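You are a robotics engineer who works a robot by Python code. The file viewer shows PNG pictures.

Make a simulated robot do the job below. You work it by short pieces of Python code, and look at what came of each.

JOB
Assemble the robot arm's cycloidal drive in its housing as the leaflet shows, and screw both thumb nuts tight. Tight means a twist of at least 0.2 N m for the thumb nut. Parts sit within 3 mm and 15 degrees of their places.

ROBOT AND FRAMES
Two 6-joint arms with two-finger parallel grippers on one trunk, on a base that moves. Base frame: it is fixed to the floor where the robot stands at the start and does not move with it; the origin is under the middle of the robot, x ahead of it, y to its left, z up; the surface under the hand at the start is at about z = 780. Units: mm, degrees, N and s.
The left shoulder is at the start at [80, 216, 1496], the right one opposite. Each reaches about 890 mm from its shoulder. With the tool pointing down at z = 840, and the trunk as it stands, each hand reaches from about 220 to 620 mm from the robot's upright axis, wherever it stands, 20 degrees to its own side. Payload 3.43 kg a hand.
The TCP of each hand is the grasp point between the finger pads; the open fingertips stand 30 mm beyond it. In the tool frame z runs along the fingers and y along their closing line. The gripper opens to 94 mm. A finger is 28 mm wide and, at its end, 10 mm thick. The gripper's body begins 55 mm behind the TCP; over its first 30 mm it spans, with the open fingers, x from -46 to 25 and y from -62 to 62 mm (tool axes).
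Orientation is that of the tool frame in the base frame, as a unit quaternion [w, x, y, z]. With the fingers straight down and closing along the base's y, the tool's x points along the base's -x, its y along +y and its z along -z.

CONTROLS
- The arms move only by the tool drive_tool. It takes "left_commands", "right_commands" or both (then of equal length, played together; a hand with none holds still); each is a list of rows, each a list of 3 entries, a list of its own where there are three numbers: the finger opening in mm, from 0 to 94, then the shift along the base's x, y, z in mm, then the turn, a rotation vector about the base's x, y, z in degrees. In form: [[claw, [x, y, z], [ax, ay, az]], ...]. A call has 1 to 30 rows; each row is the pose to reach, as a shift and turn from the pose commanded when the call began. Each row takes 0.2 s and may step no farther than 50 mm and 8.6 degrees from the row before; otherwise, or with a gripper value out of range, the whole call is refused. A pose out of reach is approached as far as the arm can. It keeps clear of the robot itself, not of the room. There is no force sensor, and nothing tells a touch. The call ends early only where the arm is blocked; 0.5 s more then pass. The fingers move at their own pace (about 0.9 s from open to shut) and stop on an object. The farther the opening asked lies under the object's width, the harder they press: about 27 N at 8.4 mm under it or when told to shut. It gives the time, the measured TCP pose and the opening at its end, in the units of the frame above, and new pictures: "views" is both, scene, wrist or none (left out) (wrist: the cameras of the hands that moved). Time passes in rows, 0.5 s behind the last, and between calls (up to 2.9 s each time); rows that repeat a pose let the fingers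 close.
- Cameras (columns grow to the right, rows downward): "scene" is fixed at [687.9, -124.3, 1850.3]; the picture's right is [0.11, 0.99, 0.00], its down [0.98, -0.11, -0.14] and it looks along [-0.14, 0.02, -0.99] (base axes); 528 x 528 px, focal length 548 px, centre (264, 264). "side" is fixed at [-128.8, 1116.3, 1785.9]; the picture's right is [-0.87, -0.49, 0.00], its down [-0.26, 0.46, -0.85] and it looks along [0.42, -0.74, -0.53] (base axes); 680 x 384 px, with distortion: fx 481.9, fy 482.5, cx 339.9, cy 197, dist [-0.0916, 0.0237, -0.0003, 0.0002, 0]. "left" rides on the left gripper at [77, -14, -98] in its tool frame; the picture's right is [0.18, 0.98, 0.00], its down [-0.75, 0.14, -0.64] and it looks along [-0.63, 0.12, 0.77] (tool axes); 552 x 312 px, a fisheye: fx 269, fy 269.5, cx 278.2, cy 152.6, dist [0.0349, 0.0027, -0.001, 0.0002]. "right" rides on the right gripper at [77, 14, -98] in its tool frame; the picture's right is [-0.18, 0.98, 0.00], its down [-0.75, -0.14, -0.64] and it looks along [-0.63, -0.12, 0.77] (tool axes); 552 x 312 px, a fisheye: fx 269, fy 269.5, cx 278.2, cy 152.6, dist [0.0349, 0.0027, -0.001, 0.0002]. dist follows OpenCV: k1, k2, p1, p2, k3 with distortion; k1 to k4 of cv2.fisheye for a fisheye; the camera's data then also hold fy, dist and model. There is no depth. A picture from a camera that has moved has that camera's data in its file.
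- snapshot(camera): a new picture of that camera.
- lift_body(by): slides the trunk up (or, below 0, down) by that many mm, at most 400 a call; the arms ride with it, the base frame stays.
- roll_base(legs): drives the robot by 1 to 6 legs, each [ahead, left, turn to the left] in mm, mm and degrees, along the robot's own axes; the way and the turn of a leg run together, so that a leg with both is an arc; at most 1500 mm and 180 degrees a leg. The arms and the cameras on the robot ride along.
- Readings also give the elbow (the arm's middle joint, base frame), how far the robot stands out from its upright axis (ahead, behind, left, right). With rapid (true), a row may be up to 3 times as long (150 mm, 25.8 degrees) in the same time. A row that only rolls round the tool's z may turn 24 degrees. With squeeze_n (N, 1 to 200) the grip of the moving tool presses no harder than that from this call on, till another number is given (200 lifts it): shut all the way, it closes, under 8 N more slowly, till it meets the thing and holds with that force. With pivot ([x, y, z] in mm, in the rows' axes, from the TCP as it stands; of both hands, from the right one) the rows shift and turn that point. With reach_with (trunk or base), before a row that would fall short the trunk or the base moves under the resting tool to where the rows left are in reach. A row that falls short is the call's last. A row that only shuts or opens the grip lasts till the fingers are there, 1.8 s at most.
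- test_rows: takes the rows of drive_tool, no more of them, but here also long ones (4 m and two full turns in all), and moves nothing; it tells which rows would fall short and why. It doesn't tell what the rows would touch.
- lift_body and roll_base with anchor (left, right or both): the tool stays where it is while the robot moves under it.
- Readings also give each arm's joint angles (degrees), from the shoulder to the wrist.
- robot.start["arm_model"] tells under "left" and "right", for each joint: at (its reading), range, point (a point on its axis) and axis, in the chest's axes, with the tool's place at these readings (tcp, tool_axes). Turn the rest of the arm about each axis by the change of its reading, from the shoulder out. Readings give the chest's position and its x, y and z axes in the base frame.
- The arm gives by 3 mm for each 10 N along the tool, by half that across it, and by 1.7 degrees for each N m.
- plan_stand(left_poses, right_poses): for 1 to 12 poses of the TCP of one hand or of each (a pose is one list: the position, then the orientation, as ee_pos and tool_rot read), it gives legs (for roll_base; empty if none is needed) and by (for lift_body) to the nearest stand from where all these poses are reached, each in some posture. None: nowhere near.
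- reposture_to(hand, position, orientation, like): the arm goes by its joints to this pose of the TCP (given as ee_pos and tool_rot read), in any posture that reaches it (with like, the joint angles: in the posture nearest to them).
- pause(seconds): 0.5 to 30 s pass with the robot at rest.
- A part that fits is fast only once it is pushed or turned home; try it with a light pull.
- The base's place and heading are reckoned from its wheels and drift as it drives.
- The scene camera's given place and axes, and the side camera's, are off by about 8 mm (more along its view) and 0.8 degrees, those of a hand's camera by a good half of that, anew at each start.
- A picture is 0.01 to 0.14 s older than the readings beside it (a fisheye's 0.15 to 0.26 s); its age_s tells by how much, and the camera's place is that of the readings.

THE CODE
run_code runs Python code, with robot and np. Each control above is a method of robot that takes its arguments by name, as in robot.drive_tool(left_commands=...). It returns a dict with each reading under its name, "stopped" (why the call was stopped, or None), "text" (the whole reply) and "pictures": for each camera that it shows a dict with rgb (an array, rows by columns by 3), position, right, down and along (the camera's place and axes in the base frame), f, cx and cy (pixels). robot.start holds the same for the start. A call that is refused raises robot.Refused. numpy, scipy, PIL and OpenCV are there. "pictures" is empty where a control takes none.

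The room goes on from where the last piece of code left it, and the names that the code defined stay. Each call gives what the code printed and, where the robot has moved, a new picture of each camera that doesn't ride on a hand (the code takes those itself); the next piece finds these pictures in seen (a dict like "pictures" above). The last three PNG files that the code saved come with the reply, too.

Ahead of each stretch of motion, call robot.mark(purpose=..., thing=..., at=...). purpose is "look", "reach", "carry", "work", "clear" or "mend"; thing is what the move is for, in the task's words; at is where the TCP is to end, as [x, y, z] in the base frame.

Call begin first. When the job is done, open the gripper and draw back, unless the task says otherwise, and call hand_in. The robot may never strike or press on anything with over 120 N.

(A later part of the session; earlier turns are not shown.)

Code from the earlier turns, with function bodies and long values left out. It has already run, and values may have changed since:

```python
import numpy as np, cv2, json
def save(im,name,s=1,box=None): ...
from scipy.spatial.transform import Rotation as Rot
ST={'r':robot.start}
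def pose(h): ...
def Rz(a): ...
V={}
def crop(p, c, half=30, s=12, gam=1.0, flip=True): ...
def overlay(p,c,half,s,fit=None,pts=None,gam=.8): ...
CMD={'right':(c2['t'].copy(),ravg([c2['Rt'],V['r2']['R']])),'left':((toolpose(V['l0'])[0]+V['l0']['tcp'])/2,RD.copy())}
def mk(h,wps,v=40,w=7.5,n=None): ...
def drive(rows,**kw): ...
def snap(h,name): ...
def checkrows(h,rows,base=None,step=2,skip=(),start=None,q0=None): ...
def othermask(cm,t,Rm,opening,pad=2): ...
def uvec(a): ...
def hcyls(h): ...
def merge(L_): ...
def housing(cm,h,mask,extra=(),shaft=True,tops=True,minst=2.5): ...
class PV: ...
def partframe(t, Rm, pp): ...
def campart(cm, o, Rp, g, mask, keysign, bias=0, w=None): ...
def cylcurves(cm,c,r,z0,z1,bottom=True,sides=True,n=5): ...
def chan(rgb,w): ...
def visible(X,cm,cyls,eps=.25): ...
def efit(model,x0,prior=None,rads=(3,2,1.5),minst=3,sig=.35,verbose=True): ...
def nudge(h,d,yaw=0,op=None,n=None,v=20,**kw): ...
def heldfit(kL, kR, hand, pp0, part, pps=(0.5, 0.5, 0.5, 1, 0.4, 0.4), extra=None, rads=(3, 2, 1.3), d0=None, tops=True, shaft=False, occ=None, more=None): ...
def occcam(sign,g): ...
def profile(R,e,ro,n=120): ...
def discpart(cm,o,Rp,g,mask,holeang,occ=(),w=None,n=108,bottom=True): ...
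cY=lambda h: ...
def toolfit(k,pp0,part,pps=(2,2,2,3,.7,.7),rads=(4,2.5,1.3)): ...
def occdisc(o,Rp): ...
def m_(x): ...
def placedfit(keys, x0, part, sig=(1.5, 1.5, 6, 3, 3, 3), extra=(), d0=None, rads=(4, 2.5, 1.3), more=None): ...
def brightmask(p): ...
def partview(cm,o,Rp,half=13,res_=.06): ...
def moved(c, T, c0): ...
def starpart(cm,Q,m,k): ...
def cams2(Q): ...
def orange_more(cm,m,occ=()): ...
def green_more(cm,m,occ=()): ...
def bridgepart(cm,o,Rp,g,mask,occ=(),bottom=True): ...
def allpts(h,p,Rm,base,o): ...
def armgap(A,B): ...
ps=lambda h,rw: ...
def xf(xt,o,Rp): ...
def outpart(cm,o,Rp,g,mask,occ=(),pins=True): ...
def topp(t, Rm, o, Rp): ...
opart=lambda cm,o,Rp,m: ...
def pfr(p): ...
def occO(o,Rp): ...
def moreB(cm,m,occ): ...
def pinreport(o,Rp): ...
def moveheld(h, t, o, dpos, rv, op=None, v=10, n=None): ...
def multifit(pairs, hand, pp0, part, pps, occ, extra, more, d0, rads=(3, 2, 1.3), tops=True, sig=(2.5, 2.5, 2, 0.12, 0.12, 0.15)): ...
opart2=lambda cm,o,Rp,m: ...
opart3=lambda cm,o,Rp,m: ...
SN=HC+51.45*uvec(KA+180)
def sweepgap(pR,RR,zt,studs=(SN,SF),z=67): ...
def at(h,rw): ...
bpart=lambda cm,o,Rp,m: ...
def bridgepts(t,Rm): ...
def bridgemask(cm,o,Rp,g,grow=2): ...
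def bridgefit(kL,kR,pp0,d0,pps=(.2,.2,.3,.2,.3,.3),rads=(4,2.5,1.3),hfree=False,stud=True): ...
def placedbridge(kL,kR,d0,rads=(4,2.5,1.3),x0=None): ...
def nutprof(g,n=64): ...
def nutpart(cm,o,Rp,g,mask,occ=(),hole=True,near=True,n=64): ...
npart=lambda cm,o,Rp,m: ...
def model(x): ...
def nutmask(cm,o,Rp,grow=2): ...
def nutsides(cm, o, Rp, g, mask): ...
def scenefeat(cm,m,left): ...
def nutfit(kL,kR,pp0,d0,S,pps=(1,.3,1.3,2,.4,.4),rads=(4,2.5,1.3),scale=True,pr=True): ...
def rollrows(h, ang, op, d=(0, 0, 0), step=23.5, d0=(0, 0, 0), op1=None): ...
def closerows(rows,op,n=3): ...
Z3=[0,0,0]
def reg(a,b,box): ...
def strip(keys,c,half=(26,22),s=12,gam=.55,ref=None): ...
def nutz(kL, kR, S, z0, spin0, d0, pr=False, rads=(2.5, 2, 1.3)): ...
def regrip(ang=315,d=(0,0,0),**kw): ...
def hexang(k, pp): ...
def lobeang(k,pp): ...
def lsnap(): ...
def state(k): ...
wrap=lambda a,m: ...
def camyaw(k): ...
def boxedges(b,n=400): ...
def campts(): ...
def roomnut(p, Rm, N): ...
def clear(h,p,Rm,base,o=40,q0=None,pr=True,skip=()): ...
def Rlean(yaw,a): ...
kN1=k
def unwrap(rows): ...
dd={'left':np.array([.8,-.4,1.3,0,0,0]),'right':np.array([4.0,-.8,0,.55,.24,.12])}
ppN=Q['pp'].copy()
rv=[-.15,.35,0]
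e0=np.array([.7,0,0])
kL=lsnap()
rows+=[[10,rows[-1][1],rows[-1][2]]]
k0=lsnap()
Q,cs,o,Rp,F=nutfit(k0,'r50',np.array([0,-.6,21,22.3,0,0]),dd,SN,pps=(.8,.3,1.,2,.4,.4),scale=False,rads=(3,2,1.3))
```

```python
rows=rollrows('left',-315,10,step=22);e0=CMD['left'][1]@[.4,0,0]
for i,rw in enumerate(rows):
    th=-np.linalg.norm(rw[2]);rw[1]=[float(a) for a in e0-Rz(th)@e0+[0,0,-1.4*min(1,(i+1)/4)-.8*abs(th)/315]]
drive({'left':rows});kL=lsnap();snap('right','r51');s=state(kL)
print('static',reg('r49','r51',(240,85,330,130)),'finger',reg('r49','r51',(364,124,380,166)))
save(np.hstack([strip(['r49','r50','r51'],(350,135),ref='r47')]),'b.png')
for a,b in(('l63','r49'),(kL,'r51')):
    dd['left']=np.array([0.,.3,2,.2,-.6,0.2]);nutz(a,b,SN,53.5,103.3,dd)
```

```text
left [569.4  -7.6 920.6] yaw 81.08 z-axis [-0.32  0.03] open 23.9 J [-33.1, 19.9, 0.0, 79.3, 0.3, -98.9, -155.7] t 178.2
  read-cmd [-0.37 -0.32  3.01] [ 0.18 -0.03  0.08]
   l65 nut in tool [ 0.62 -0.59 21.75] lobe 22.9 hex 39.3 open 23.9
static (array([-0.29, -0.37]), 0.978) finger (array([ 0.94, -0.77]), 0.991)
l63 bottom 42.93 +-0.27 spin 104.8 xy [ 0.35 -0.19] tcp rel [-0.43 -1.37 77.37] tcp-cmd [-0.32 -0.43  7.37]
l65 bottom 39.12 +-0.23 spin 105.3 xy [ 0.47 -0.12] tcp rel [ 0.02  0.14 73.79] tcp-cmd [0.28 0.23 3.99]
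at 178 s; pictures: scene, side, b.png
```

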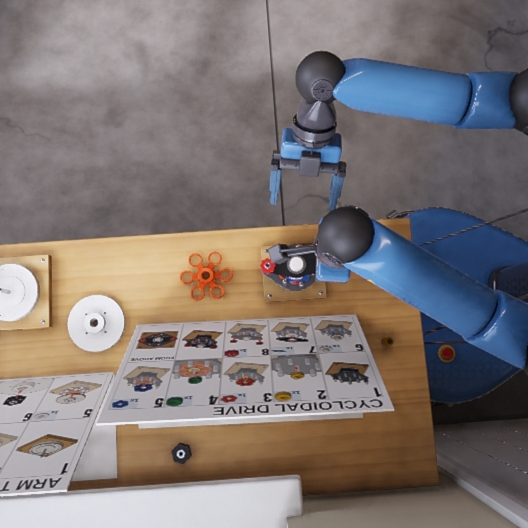

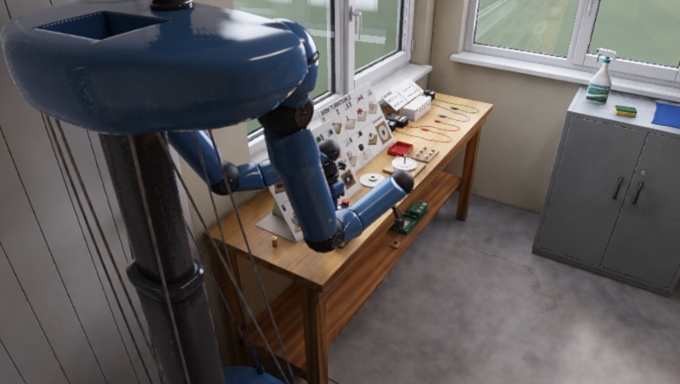

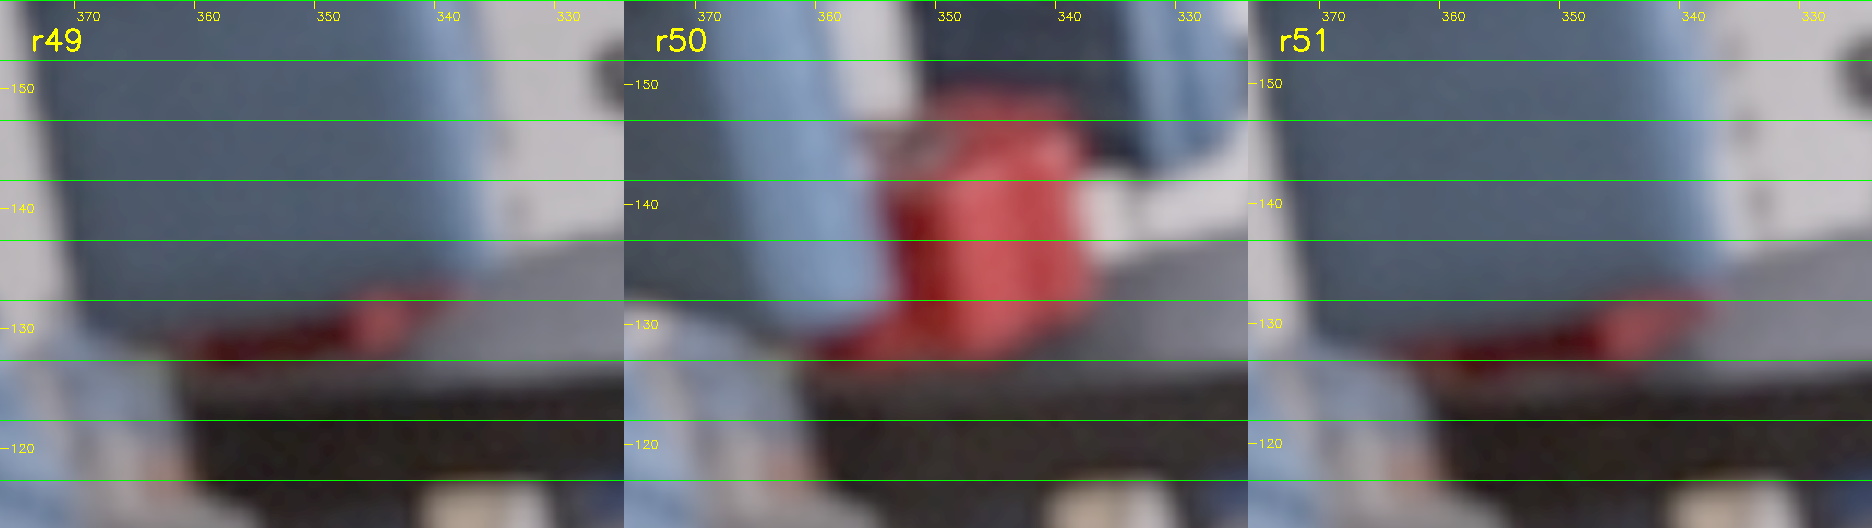

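```python
def lowedge(k,ref='r47',xs=np.arange(346,358.1,1),y0=119,y1=134):
    sh=reg(ref,k,(240,85,330,130))[0];ys=np.arange(y0,y1,.1);mx,my=np.meshgrid(xs+sh[0],ys+sh[1]);my=my-(mx-352)*.15
    im=cv2.remap(V[k]['rgb'].astype(np.float32),mx.astype(np.float32),my.astype(np.float32),cv2.INTER_CUBIC);r=(im[...,0]-im[...,1]).mean(1);r-=r[:15].mean();i=r.argmax();j=i-np.argmax(r[:i+1][::-1]<r[i]/2)
    return round(ys[j],2),round(ys[i],1),round(float(r[i]),1)
for k in('r49','r50','r51'): print(k,lowedge(k))
print(reg('l63','l65',(266,84,296,102)),reg('l63','l65',(262,25,315,48)),reg('l63','l65',(300,55,325,95)),reg('l63','l65',(238,45,258,76)))
save(np.hstack([crop(V[k],(280,78),(65,65),7,.6)[0] for k in('l63','l65')]),'b.png')
```

```text
r49 (np.float64(126.3), np.float64(128.3), 18.5)
r50 (np.float64(126.7), np.float64(129.5), 66.6)
r51 (np.float64(125.5), np.float64(127.8), 21.3)
(array([ 0.09, -2.68]), 0.974) (array([-0.79, -2.73]), 0.999) (array([ 0.47, -1.94]), 0.992) (array([-0.06, -1.68]), 0.998)
at 178 s; pictures: b.png
```

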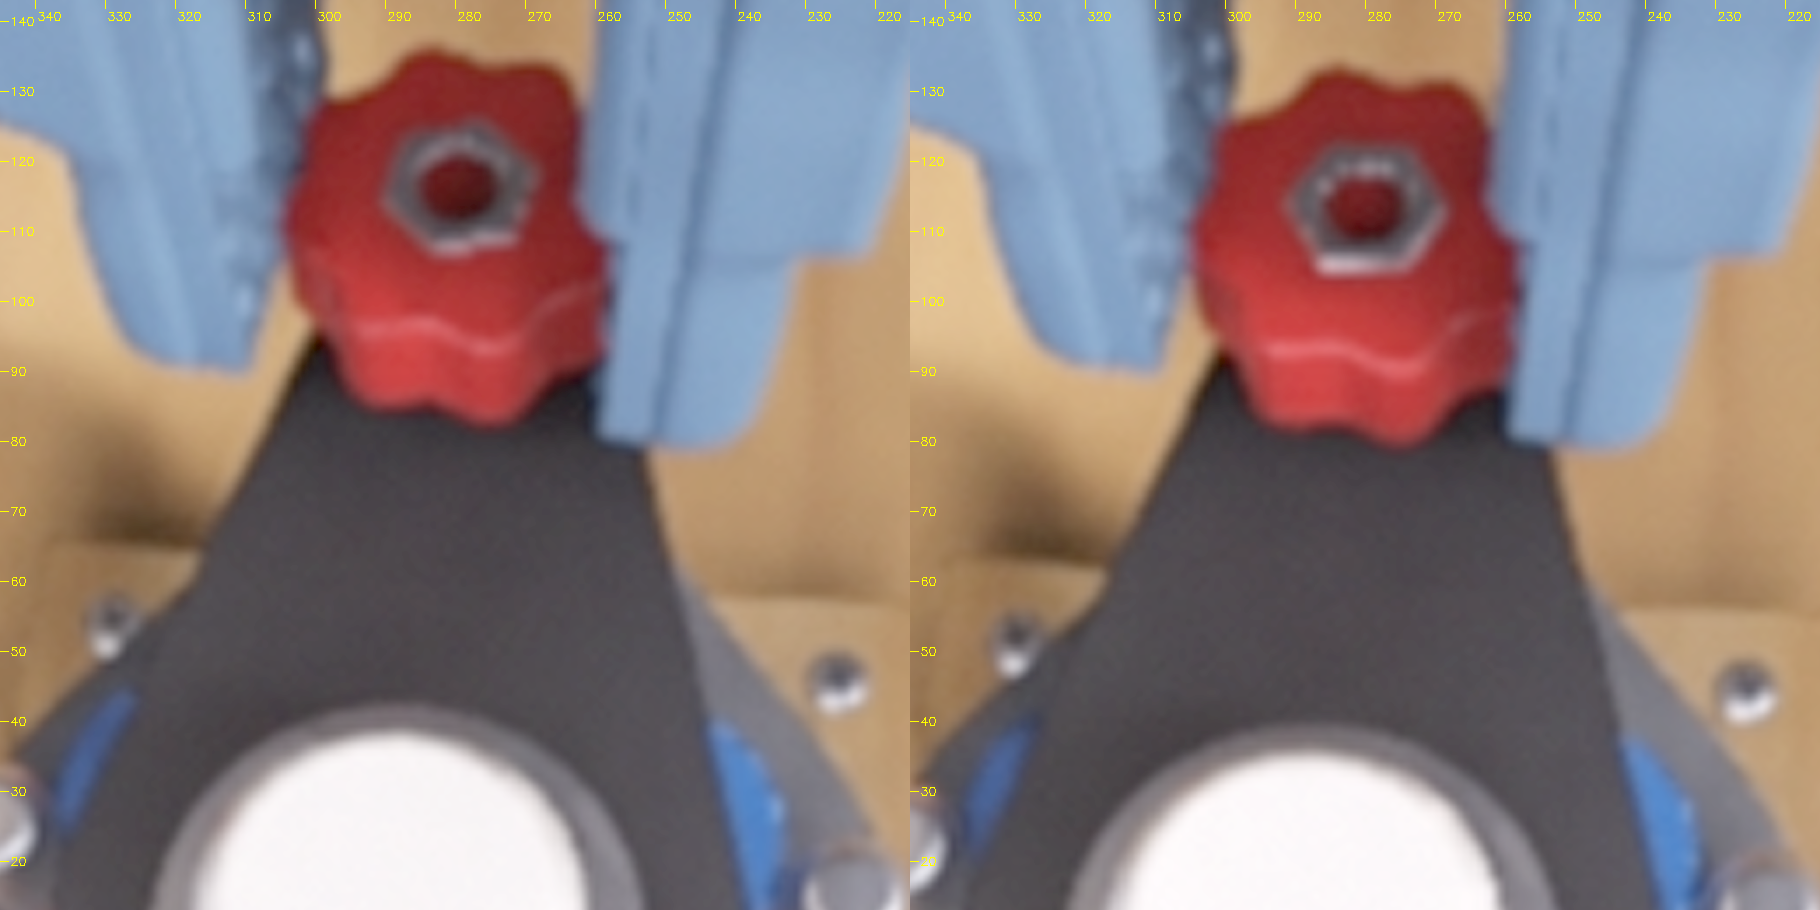

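```python
for i,d in enumerate([(-.06,-.4,1.0),(0,0,0)]):
    regrip(d=d);k0=lsnap();s0=state(k0)
    drive({'left':rollrows('left',-315,10,d=(0,0,-.85))});kL=lsnap();kr='r%d'%(52+i);snap('right',kr);s=state(kL);print(kr,lowedge(kr))
    if abs(wrap(s[0]-s0[0],45))>3 or abs(wrap(s[1]-s0[1],60))>5: print('slip');break
save(np.hstack([strip(['r51','r52',kr],(350,135),ref='r47')]),'b.png')
```

```text
left [568.8  -7.4 919.6] yaw 35.89 z-axis [-0.14  0.07] open 23.9 J [-33.2, 19.9, 0.0, 79.1, 0.1, -98.9, 159.2] t 182.9
  read-cmd [-0.91  0.28  1.01] [ 0.22 -0.21 -0.11]
   l66 nut in tool [ 0.94 -0.5  21.04] lobe 22.0 hex 22.7 open 23.9
left [568.9  -8.1 918.9] yaw 81.08 z-axis [-0.32  0.03] open 23.9 J [-33.2, 19.8, 0.0, 79.0, 0.1, -98.7, -155.7] t 186.3
  read-cmd [-0.81 -0.42  1.16] [ 0.18 -0.03  0.08]
   l67 nut in tool [ 0.85 -0.56 21.07] lobe 22.8 hex 21.8 open 23.9
r52 (np.float64(124.0), np.float64(126.1), 14.6)
left [568.5  -7.5 919.7] yaw 36.36 z-axis [-0.29 -0.22] open 23.9 J [-33.2, 19.7, 0.0, 79.3, 0.1, -98.6, 159.6] t 190.8
  read-cmd [-1.21  0.18  1.96] [-0.06 -0.06  0.36]
   l68 nut in tool [ 0.18 -0.57 20.83] lobe 22.2 hex 7.7 open 23.9
left [568.7  -8.1 918.1] yaw 81.08 z-axis [-0.25 -0.06] open 23.9 J [-33.1, 19.9, 0.0, 78.9, 0.2, -98.5, -155.6] t 194.2
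  read-cmd [-1.01 -0.42  1.21] [ 0.09 -0.1   0.08]
   l69 nut in tool [ 0.06 -0.58 21.05] lobe 22.5 hex 7.8 open 23.9
r53 (np.float64(123.1), np.float64(125.1), 20.7)
at 194 s; pictures: scene, side, b.png
```

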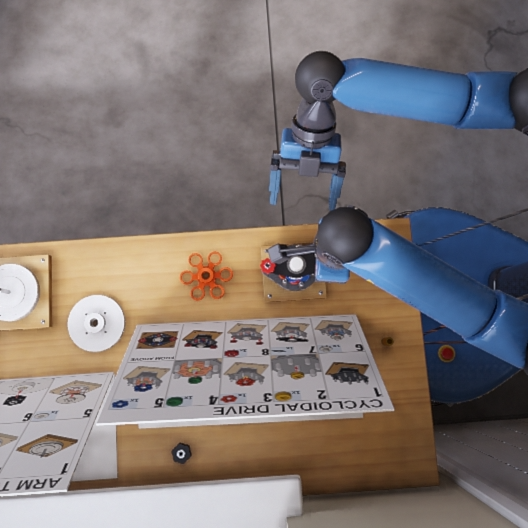

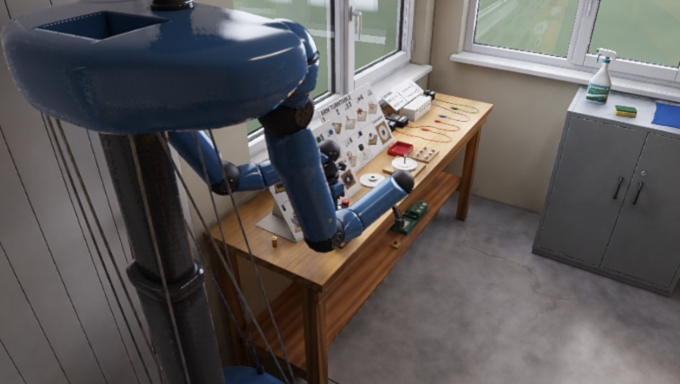

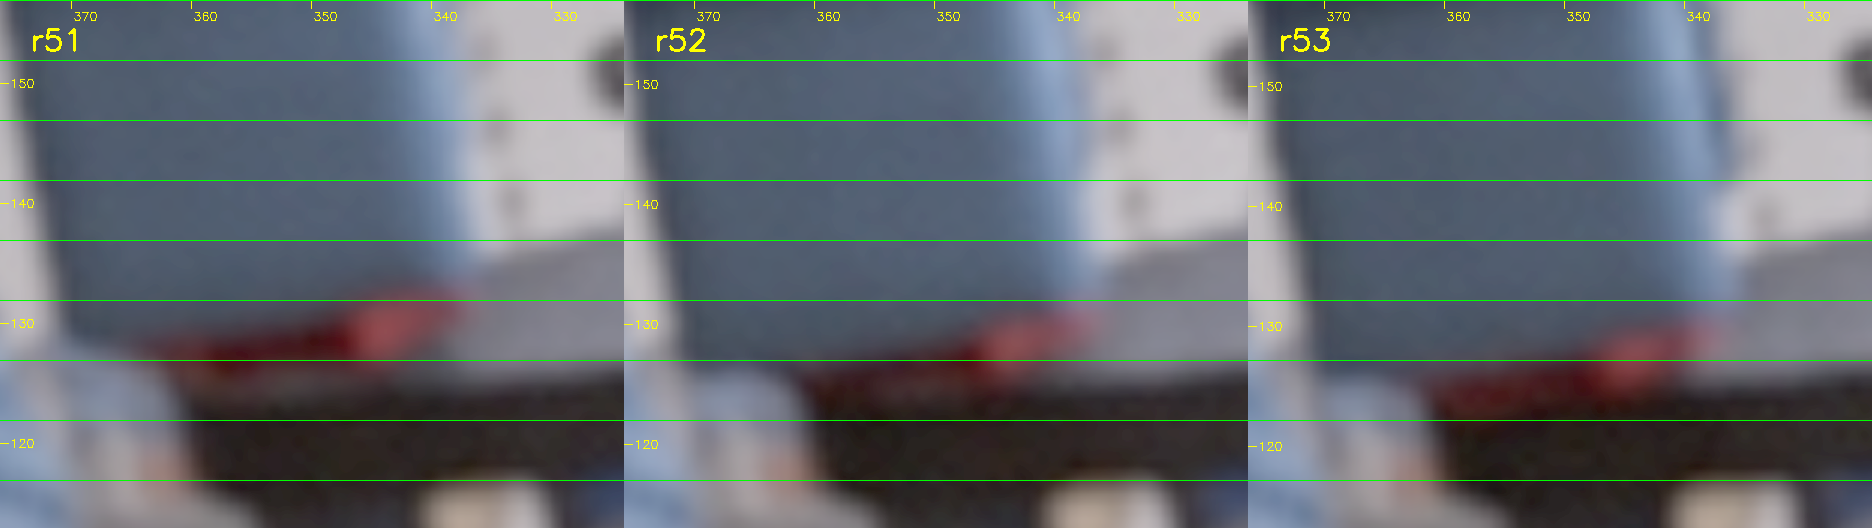

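```python
def parts(angs,d=(0,0,0),**kw):
    regrip(d=d,**kw);k0=lsnap();s0=state(k0);turned=0
    for a in angs:
        r=drive({'left':rollrows('left',-a,10,d=(0,0,-a/400),step=22)});turned+=a;k=lsnap();s=state(k)
        lag=np.degrees(Rot.from_matrix(pose('left')[1]@CMD['left'][1].T).as_rotvec())[2]
        if abs(wrap(s[0]-s0[0],45))>2.5 or abs(wrap(s[1]-s0[1],60))>5 or V[k]['open']>V[k0]['open']+.25:
            print('resists after',turned,'lag',lag);return True,k0,k,s0,s
    return False,k0,k,s0,s
hit,k0,k,s0,s=parts([195,120],d=(0,0,.2),squeeze_n=20);snap('right','r54');print(hit,lowedge('r54',y0=117))
save(np.hstack([crop(V[j],(280,108),(45,45),10,.6)[0] for j in(k0,k)]),'a.png')
save(np.hstack([strip(['r52','r53','r54'],(350,135),ref='r47')]),'b.png')
```

```text
left [568.2  -7.8 919.9] yaw 36.11 z-axis [-0.18 -0.54] open 24.1 J [-33.3, 19.7, 0.0, 79.3, 0.0, -98.5, 159.4] t 199.6
  read-cmd [-1.51 -0.12  2.81] [-0.39 -0.16  0.11]
   l70 nut in tool [ 0.47 -0.45 21.66] lobe 21.9 hex 52.6 open 24.1
left [568.7  -7.7 919.4] yaw -158.91 z-axis [-0.68 -0.13] open 24.1 J [-33.0, 19.7, 0.0, 79.2, 0.4, -98.4, -35.7] t 202.2
  read-cmd [-1.01 -0.02  2.8 ] [0.02 0.33 0.09]
   l71 nut in tool [ 0.38 -0.54 21.9 ] lobe 22.2 hex 52.5 open 24.1
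left [567.6  -8.4 918.1] yaw 81.24 z-axis [-0.07  0.09] open 24.6 J [-33.2, 19.9, 0.0, 78.8, 0.2, -98.6, -155.4] t 204.1
  read-cmd [-2.11 -0.72  1.8 ] [ 0.24 -0.28  0.24]
   l72 nut in tool [ 0.85 -0.57 21.67] lobe 28.7 hex 43.2 open 24.6
resists after 315 lag 0.2395144671603438
True (np.float64(122.5), np.float64(124.6), 18.6)
at 204 s; pictures: scene, side, a.png, b.png
```

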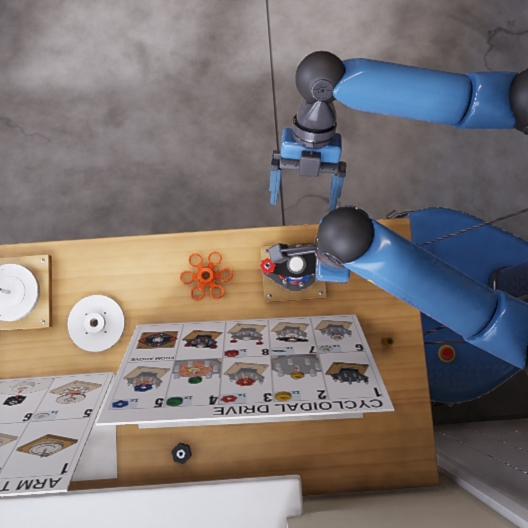

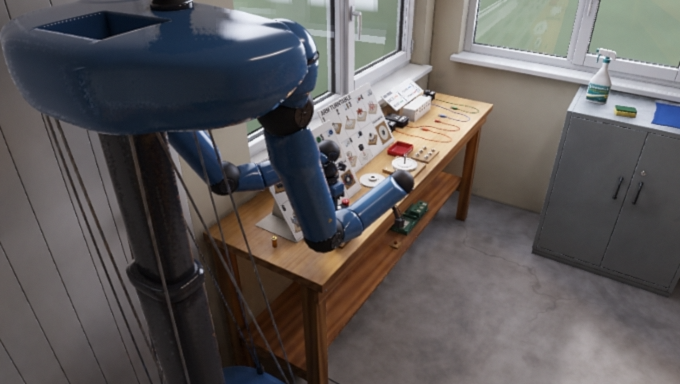

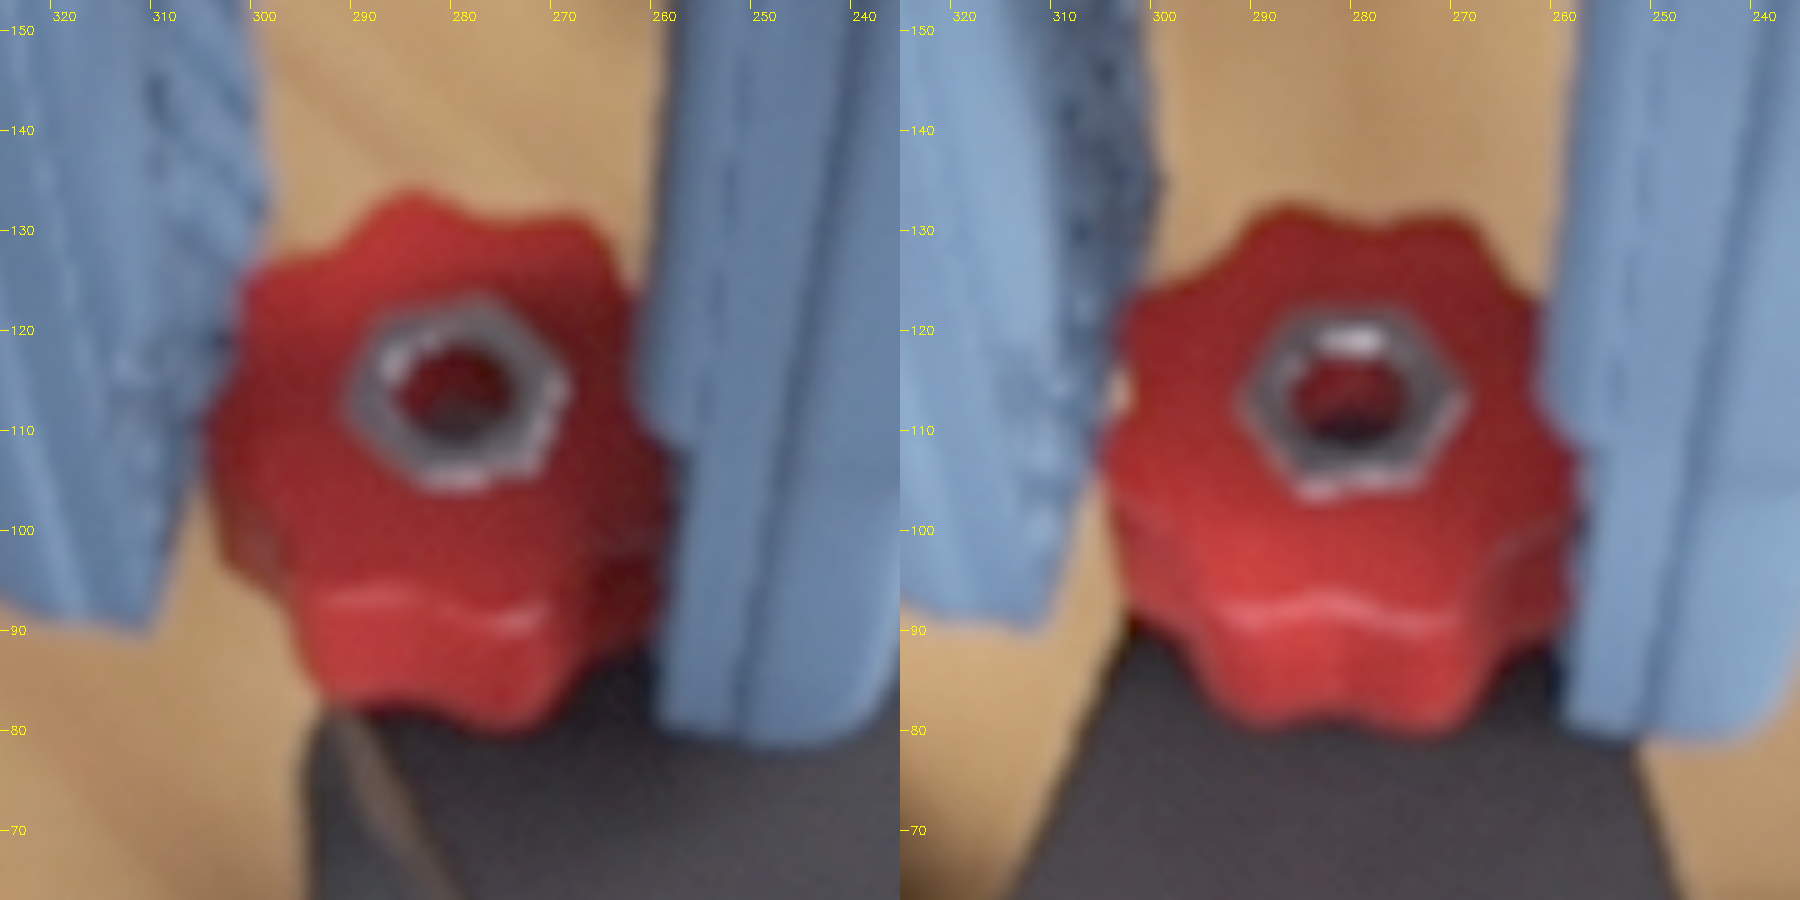

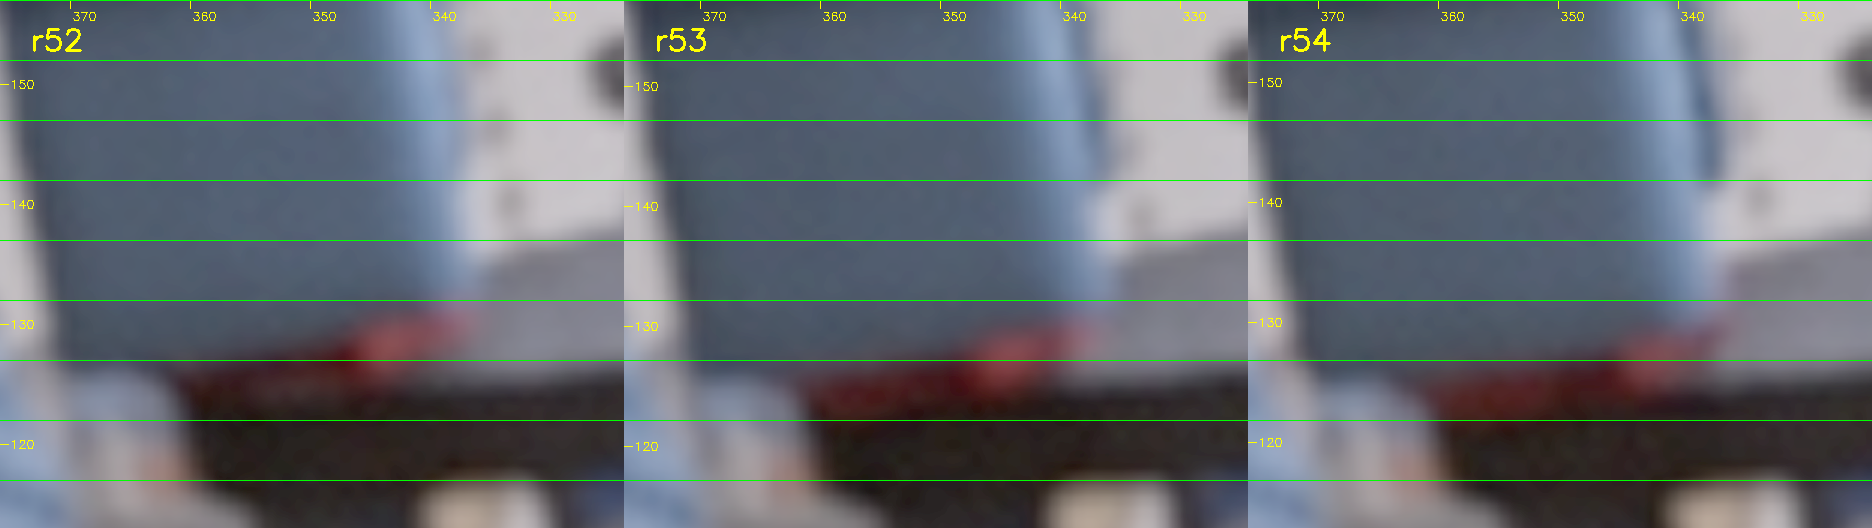

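```python
J0=ST['r']['left_joint angles'][6]
r=drive({'left':[[10,Z3,Z3]]*2+rollrows('left',-7,10,step=4)},squeeze_n=200);k=lsnap();s=state(k);print('J7 moved',r['left_joint angles'][6]-J0)
save(np.hstack([crop(V[j],(280,108),(45,45),10,.6)[0] for j in('l72',k)]),'b.png')
```

```text
left [567.6  -8.4 918.1] yaw 74.89 z-axis [-0.23  0.11] open 24.8 J [-33.1, 19.9, 0.0, 78.7, 0.3, -98.6, -161.8] t 205.2
  read-cmd [-2.11 -0.72  1.8 ] [ 0.27 -0.12  0.89]
   l73 nut in tool [ 0.84 -0.59 21.68] lobe 28.7 hex 42.4 open 24.8
J7 moved -6.400000000000006
at 205 s; pictures: scene, side, b.png
```

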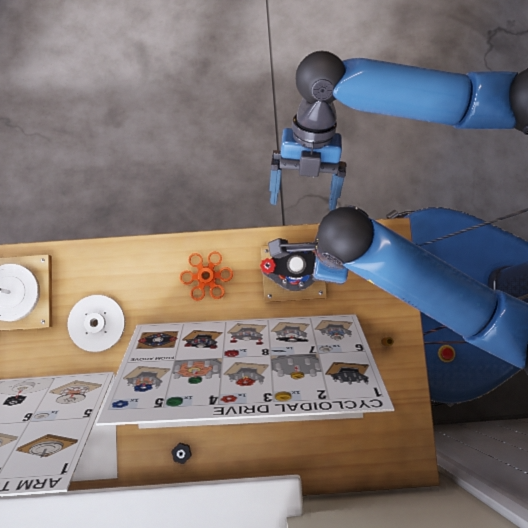

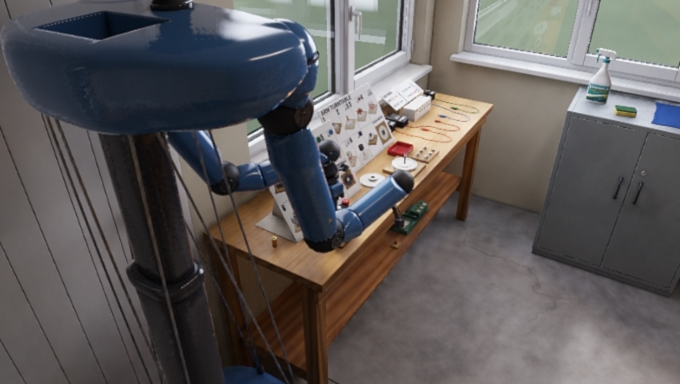

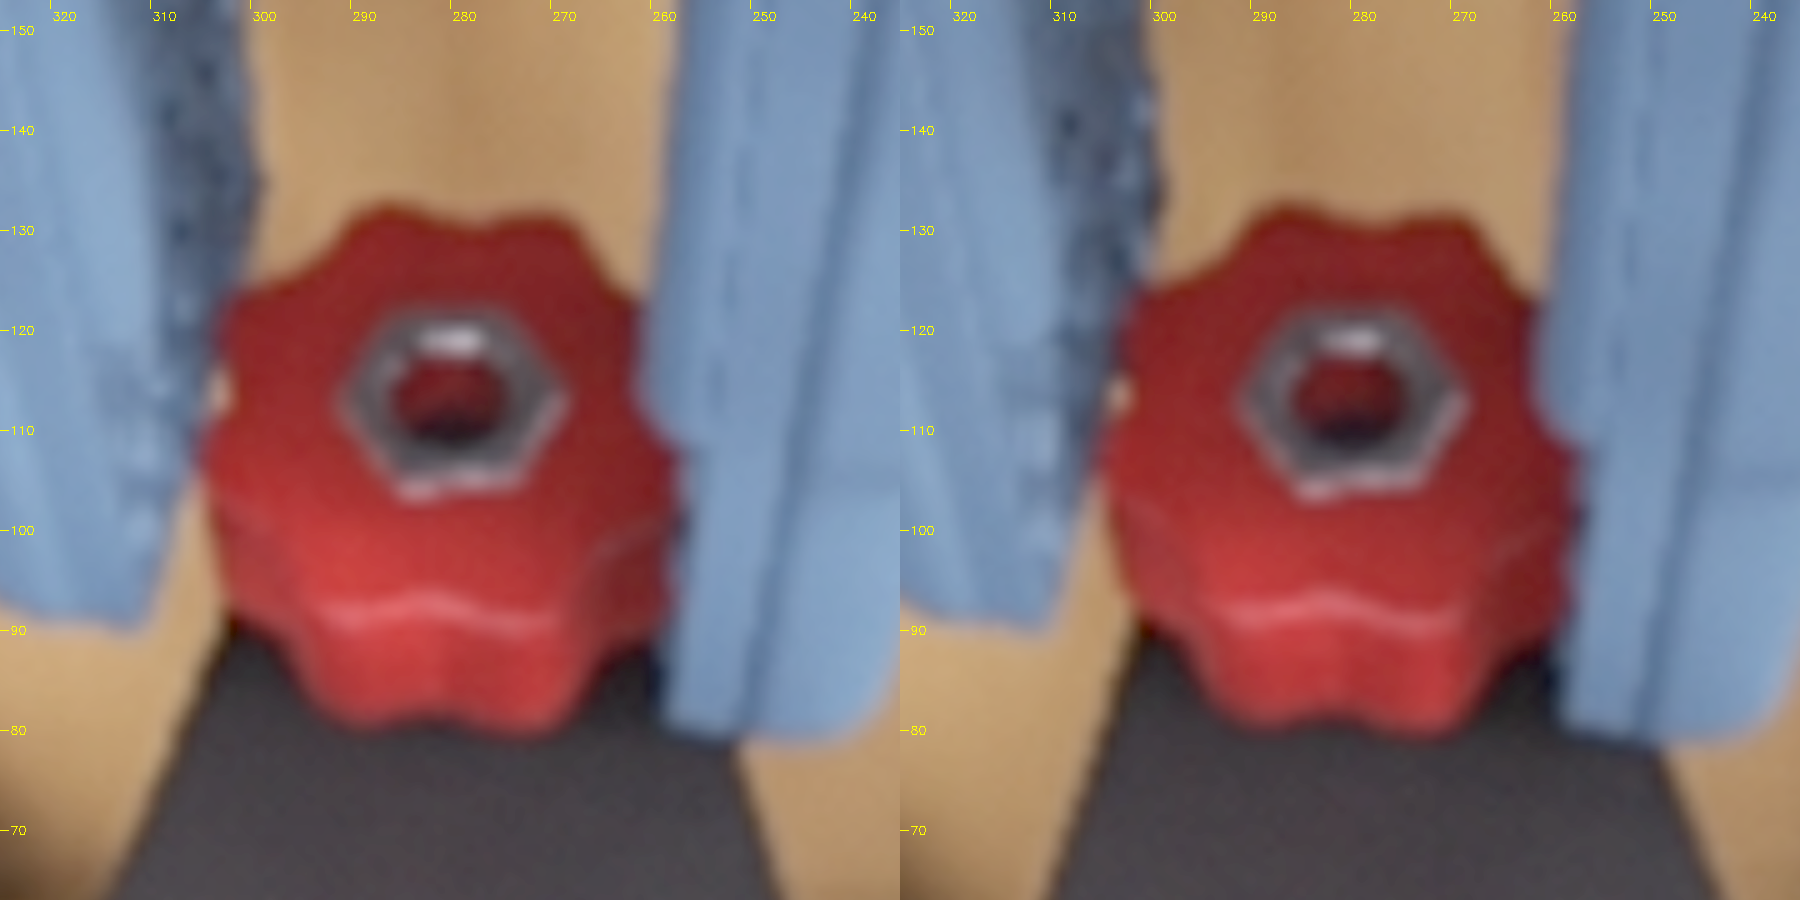

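```python
pE=np.array([620,140,950.])
robot.mark(purpose='clear',thing='red thumb nut',at=[float(a) for a in pE])
drive({'left':[[34,Z3,Z3],[36,[0,0,8],Z3],[38,[0,0,26],Z3]]});kE=lsnap()
rows=mk('left',[(CMD['left'][0]+[8,30,14],None,50),(pE,None,70)],v=34);checkrows('left',rows)
t=robot.test_rows(left_commands=rows)['text'];print(t);assert 'every row' in t
drive({'left':rows});snap('right','r55')
for k,z in(('l55',21.5),(kN1,47),('l73',21.7),(kE,47)):
    pp=lobeang(k,np.array([1.,-.55,z]));Rt=V[k]['R'];print(k,'nut angle in the room %.1f'%((pp[3]+np.degrees(np.arctan2(-Rt[1,0],-Rt[0,0])))%45),pp[:3])
save(crop(V['r55'],(298,125),(85,55),10,.7)[0],'a.png')
S_=robot.snapshot(camera='scene')['pictures']['scene'];s0_=robot.start['pictures']['scene']
save(np.hstack([s0_['rgb'],S_['rgb']]),'b.png',1.8)
save(crop(S_,(295,268),(45,35),12,.8,flip=False)[0],'c.png')
```

```text
left [568.8  -8.2 942.8] yaw 73.90 z-axis [-0.23  0.11] open 37.5 J [-33.1, 20.3, 0.0, 82.8, 0.2, -103.1, -162.8] t 206.8
  read-cmd [-0.91 -0.52  0.5 ] [ 0.26 -0.12 -0.1 ]
left 6 rows; min [((26.0, 'fing', 'housing'), 0, np.float64(0.0)), ((32.0, 'fing', 'housing'), 1, np.float64(0.0))] max err 0.0 end q [ -40.   -3.    0.  114.    0. -111. -156.]
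every row is in reach
left [618.9 139.5 950.7] yaw 73.99 z-axis [-0.34 -0.12] open 69.9 J [-39.8, -2.9, 0.0, 113.9, 0.3, -110.8, -156.0] t 209.1
  read-cmd [-1.1 -0.5  0.7] [ 0.03 -0.01 -0.01]
l55 nut angle in the room 0.4 [ 1.49 -0.42 21.42]
l56 nut angle in the room 43.5 [ 1.53 -0.79 47.71]
l73 nut angle in the room 13.5 [ 0.85 -0.56 21.72]
l74 nut angle in the room 14.1 [ 0.96 -0.76 46.91]
at 209 s; pictures: scene, side, a.png, b.png, c.png
```

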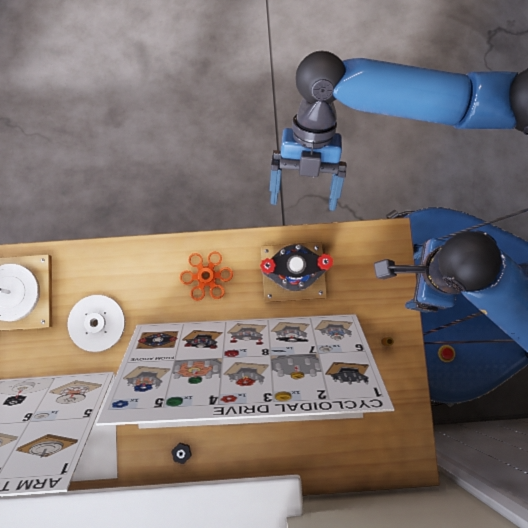

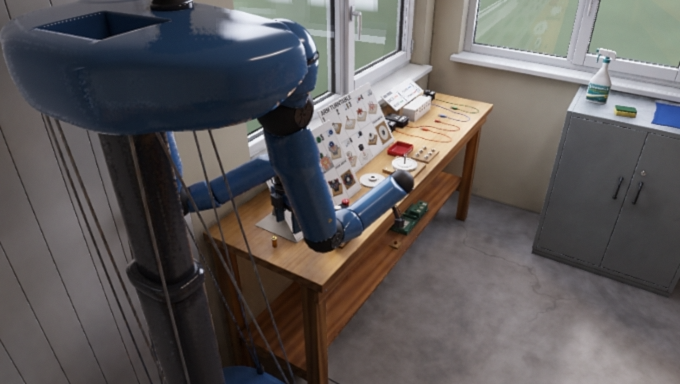

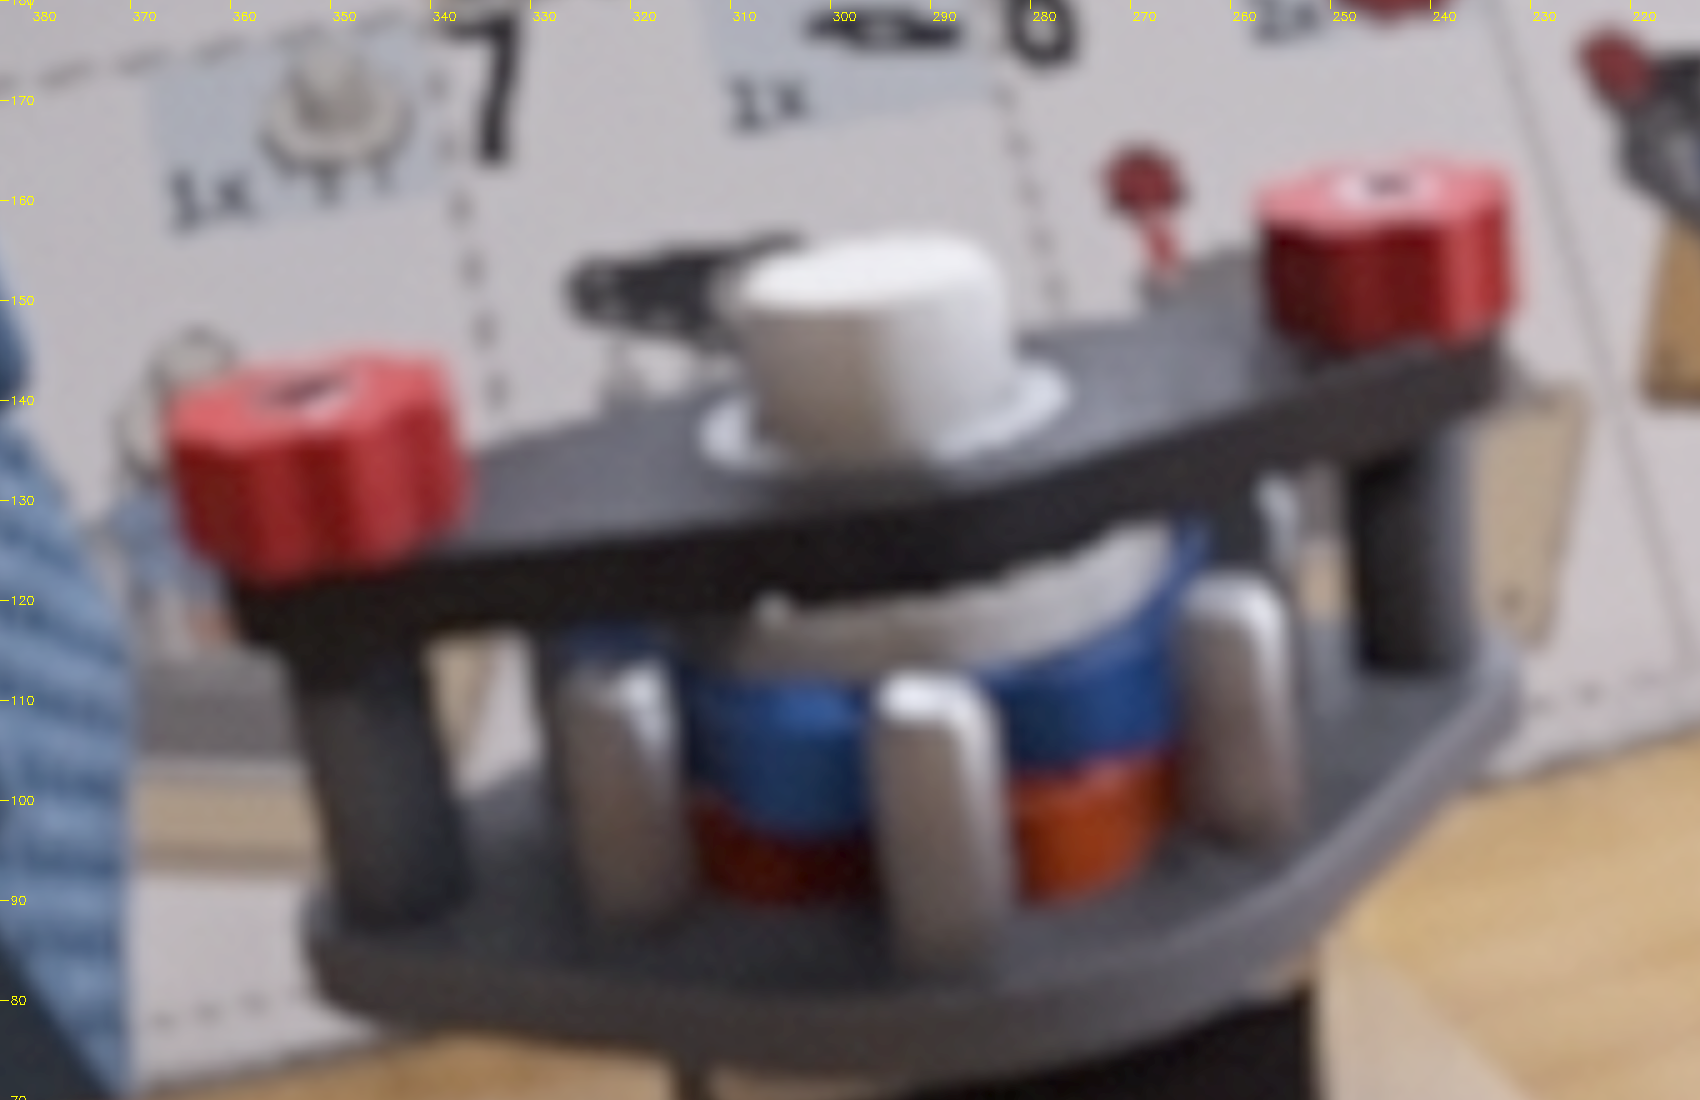

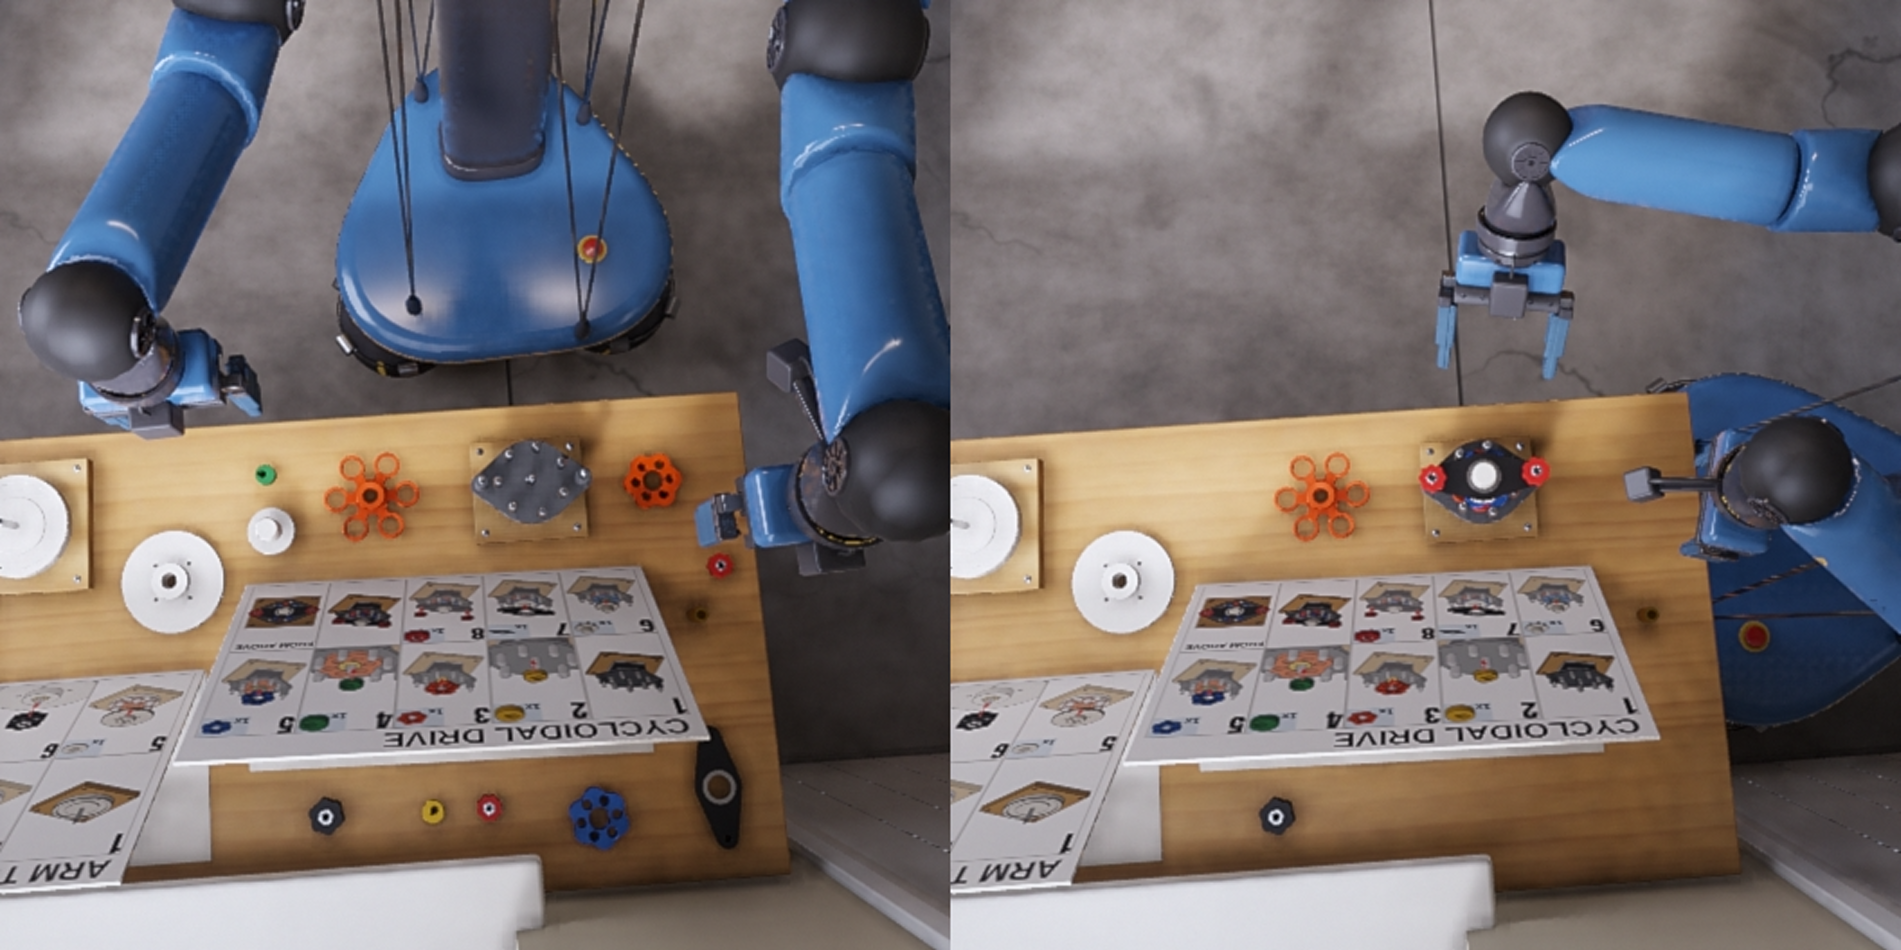

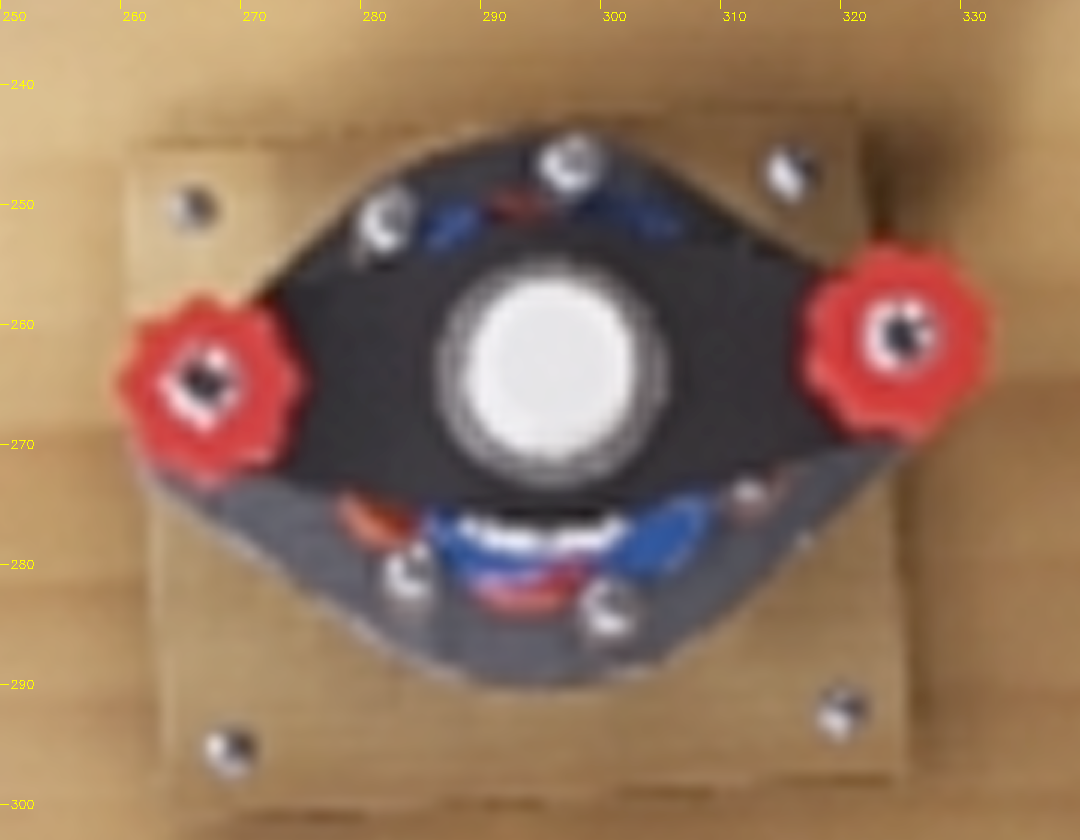

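Request:
hand_in()

```text
Handed in.
```

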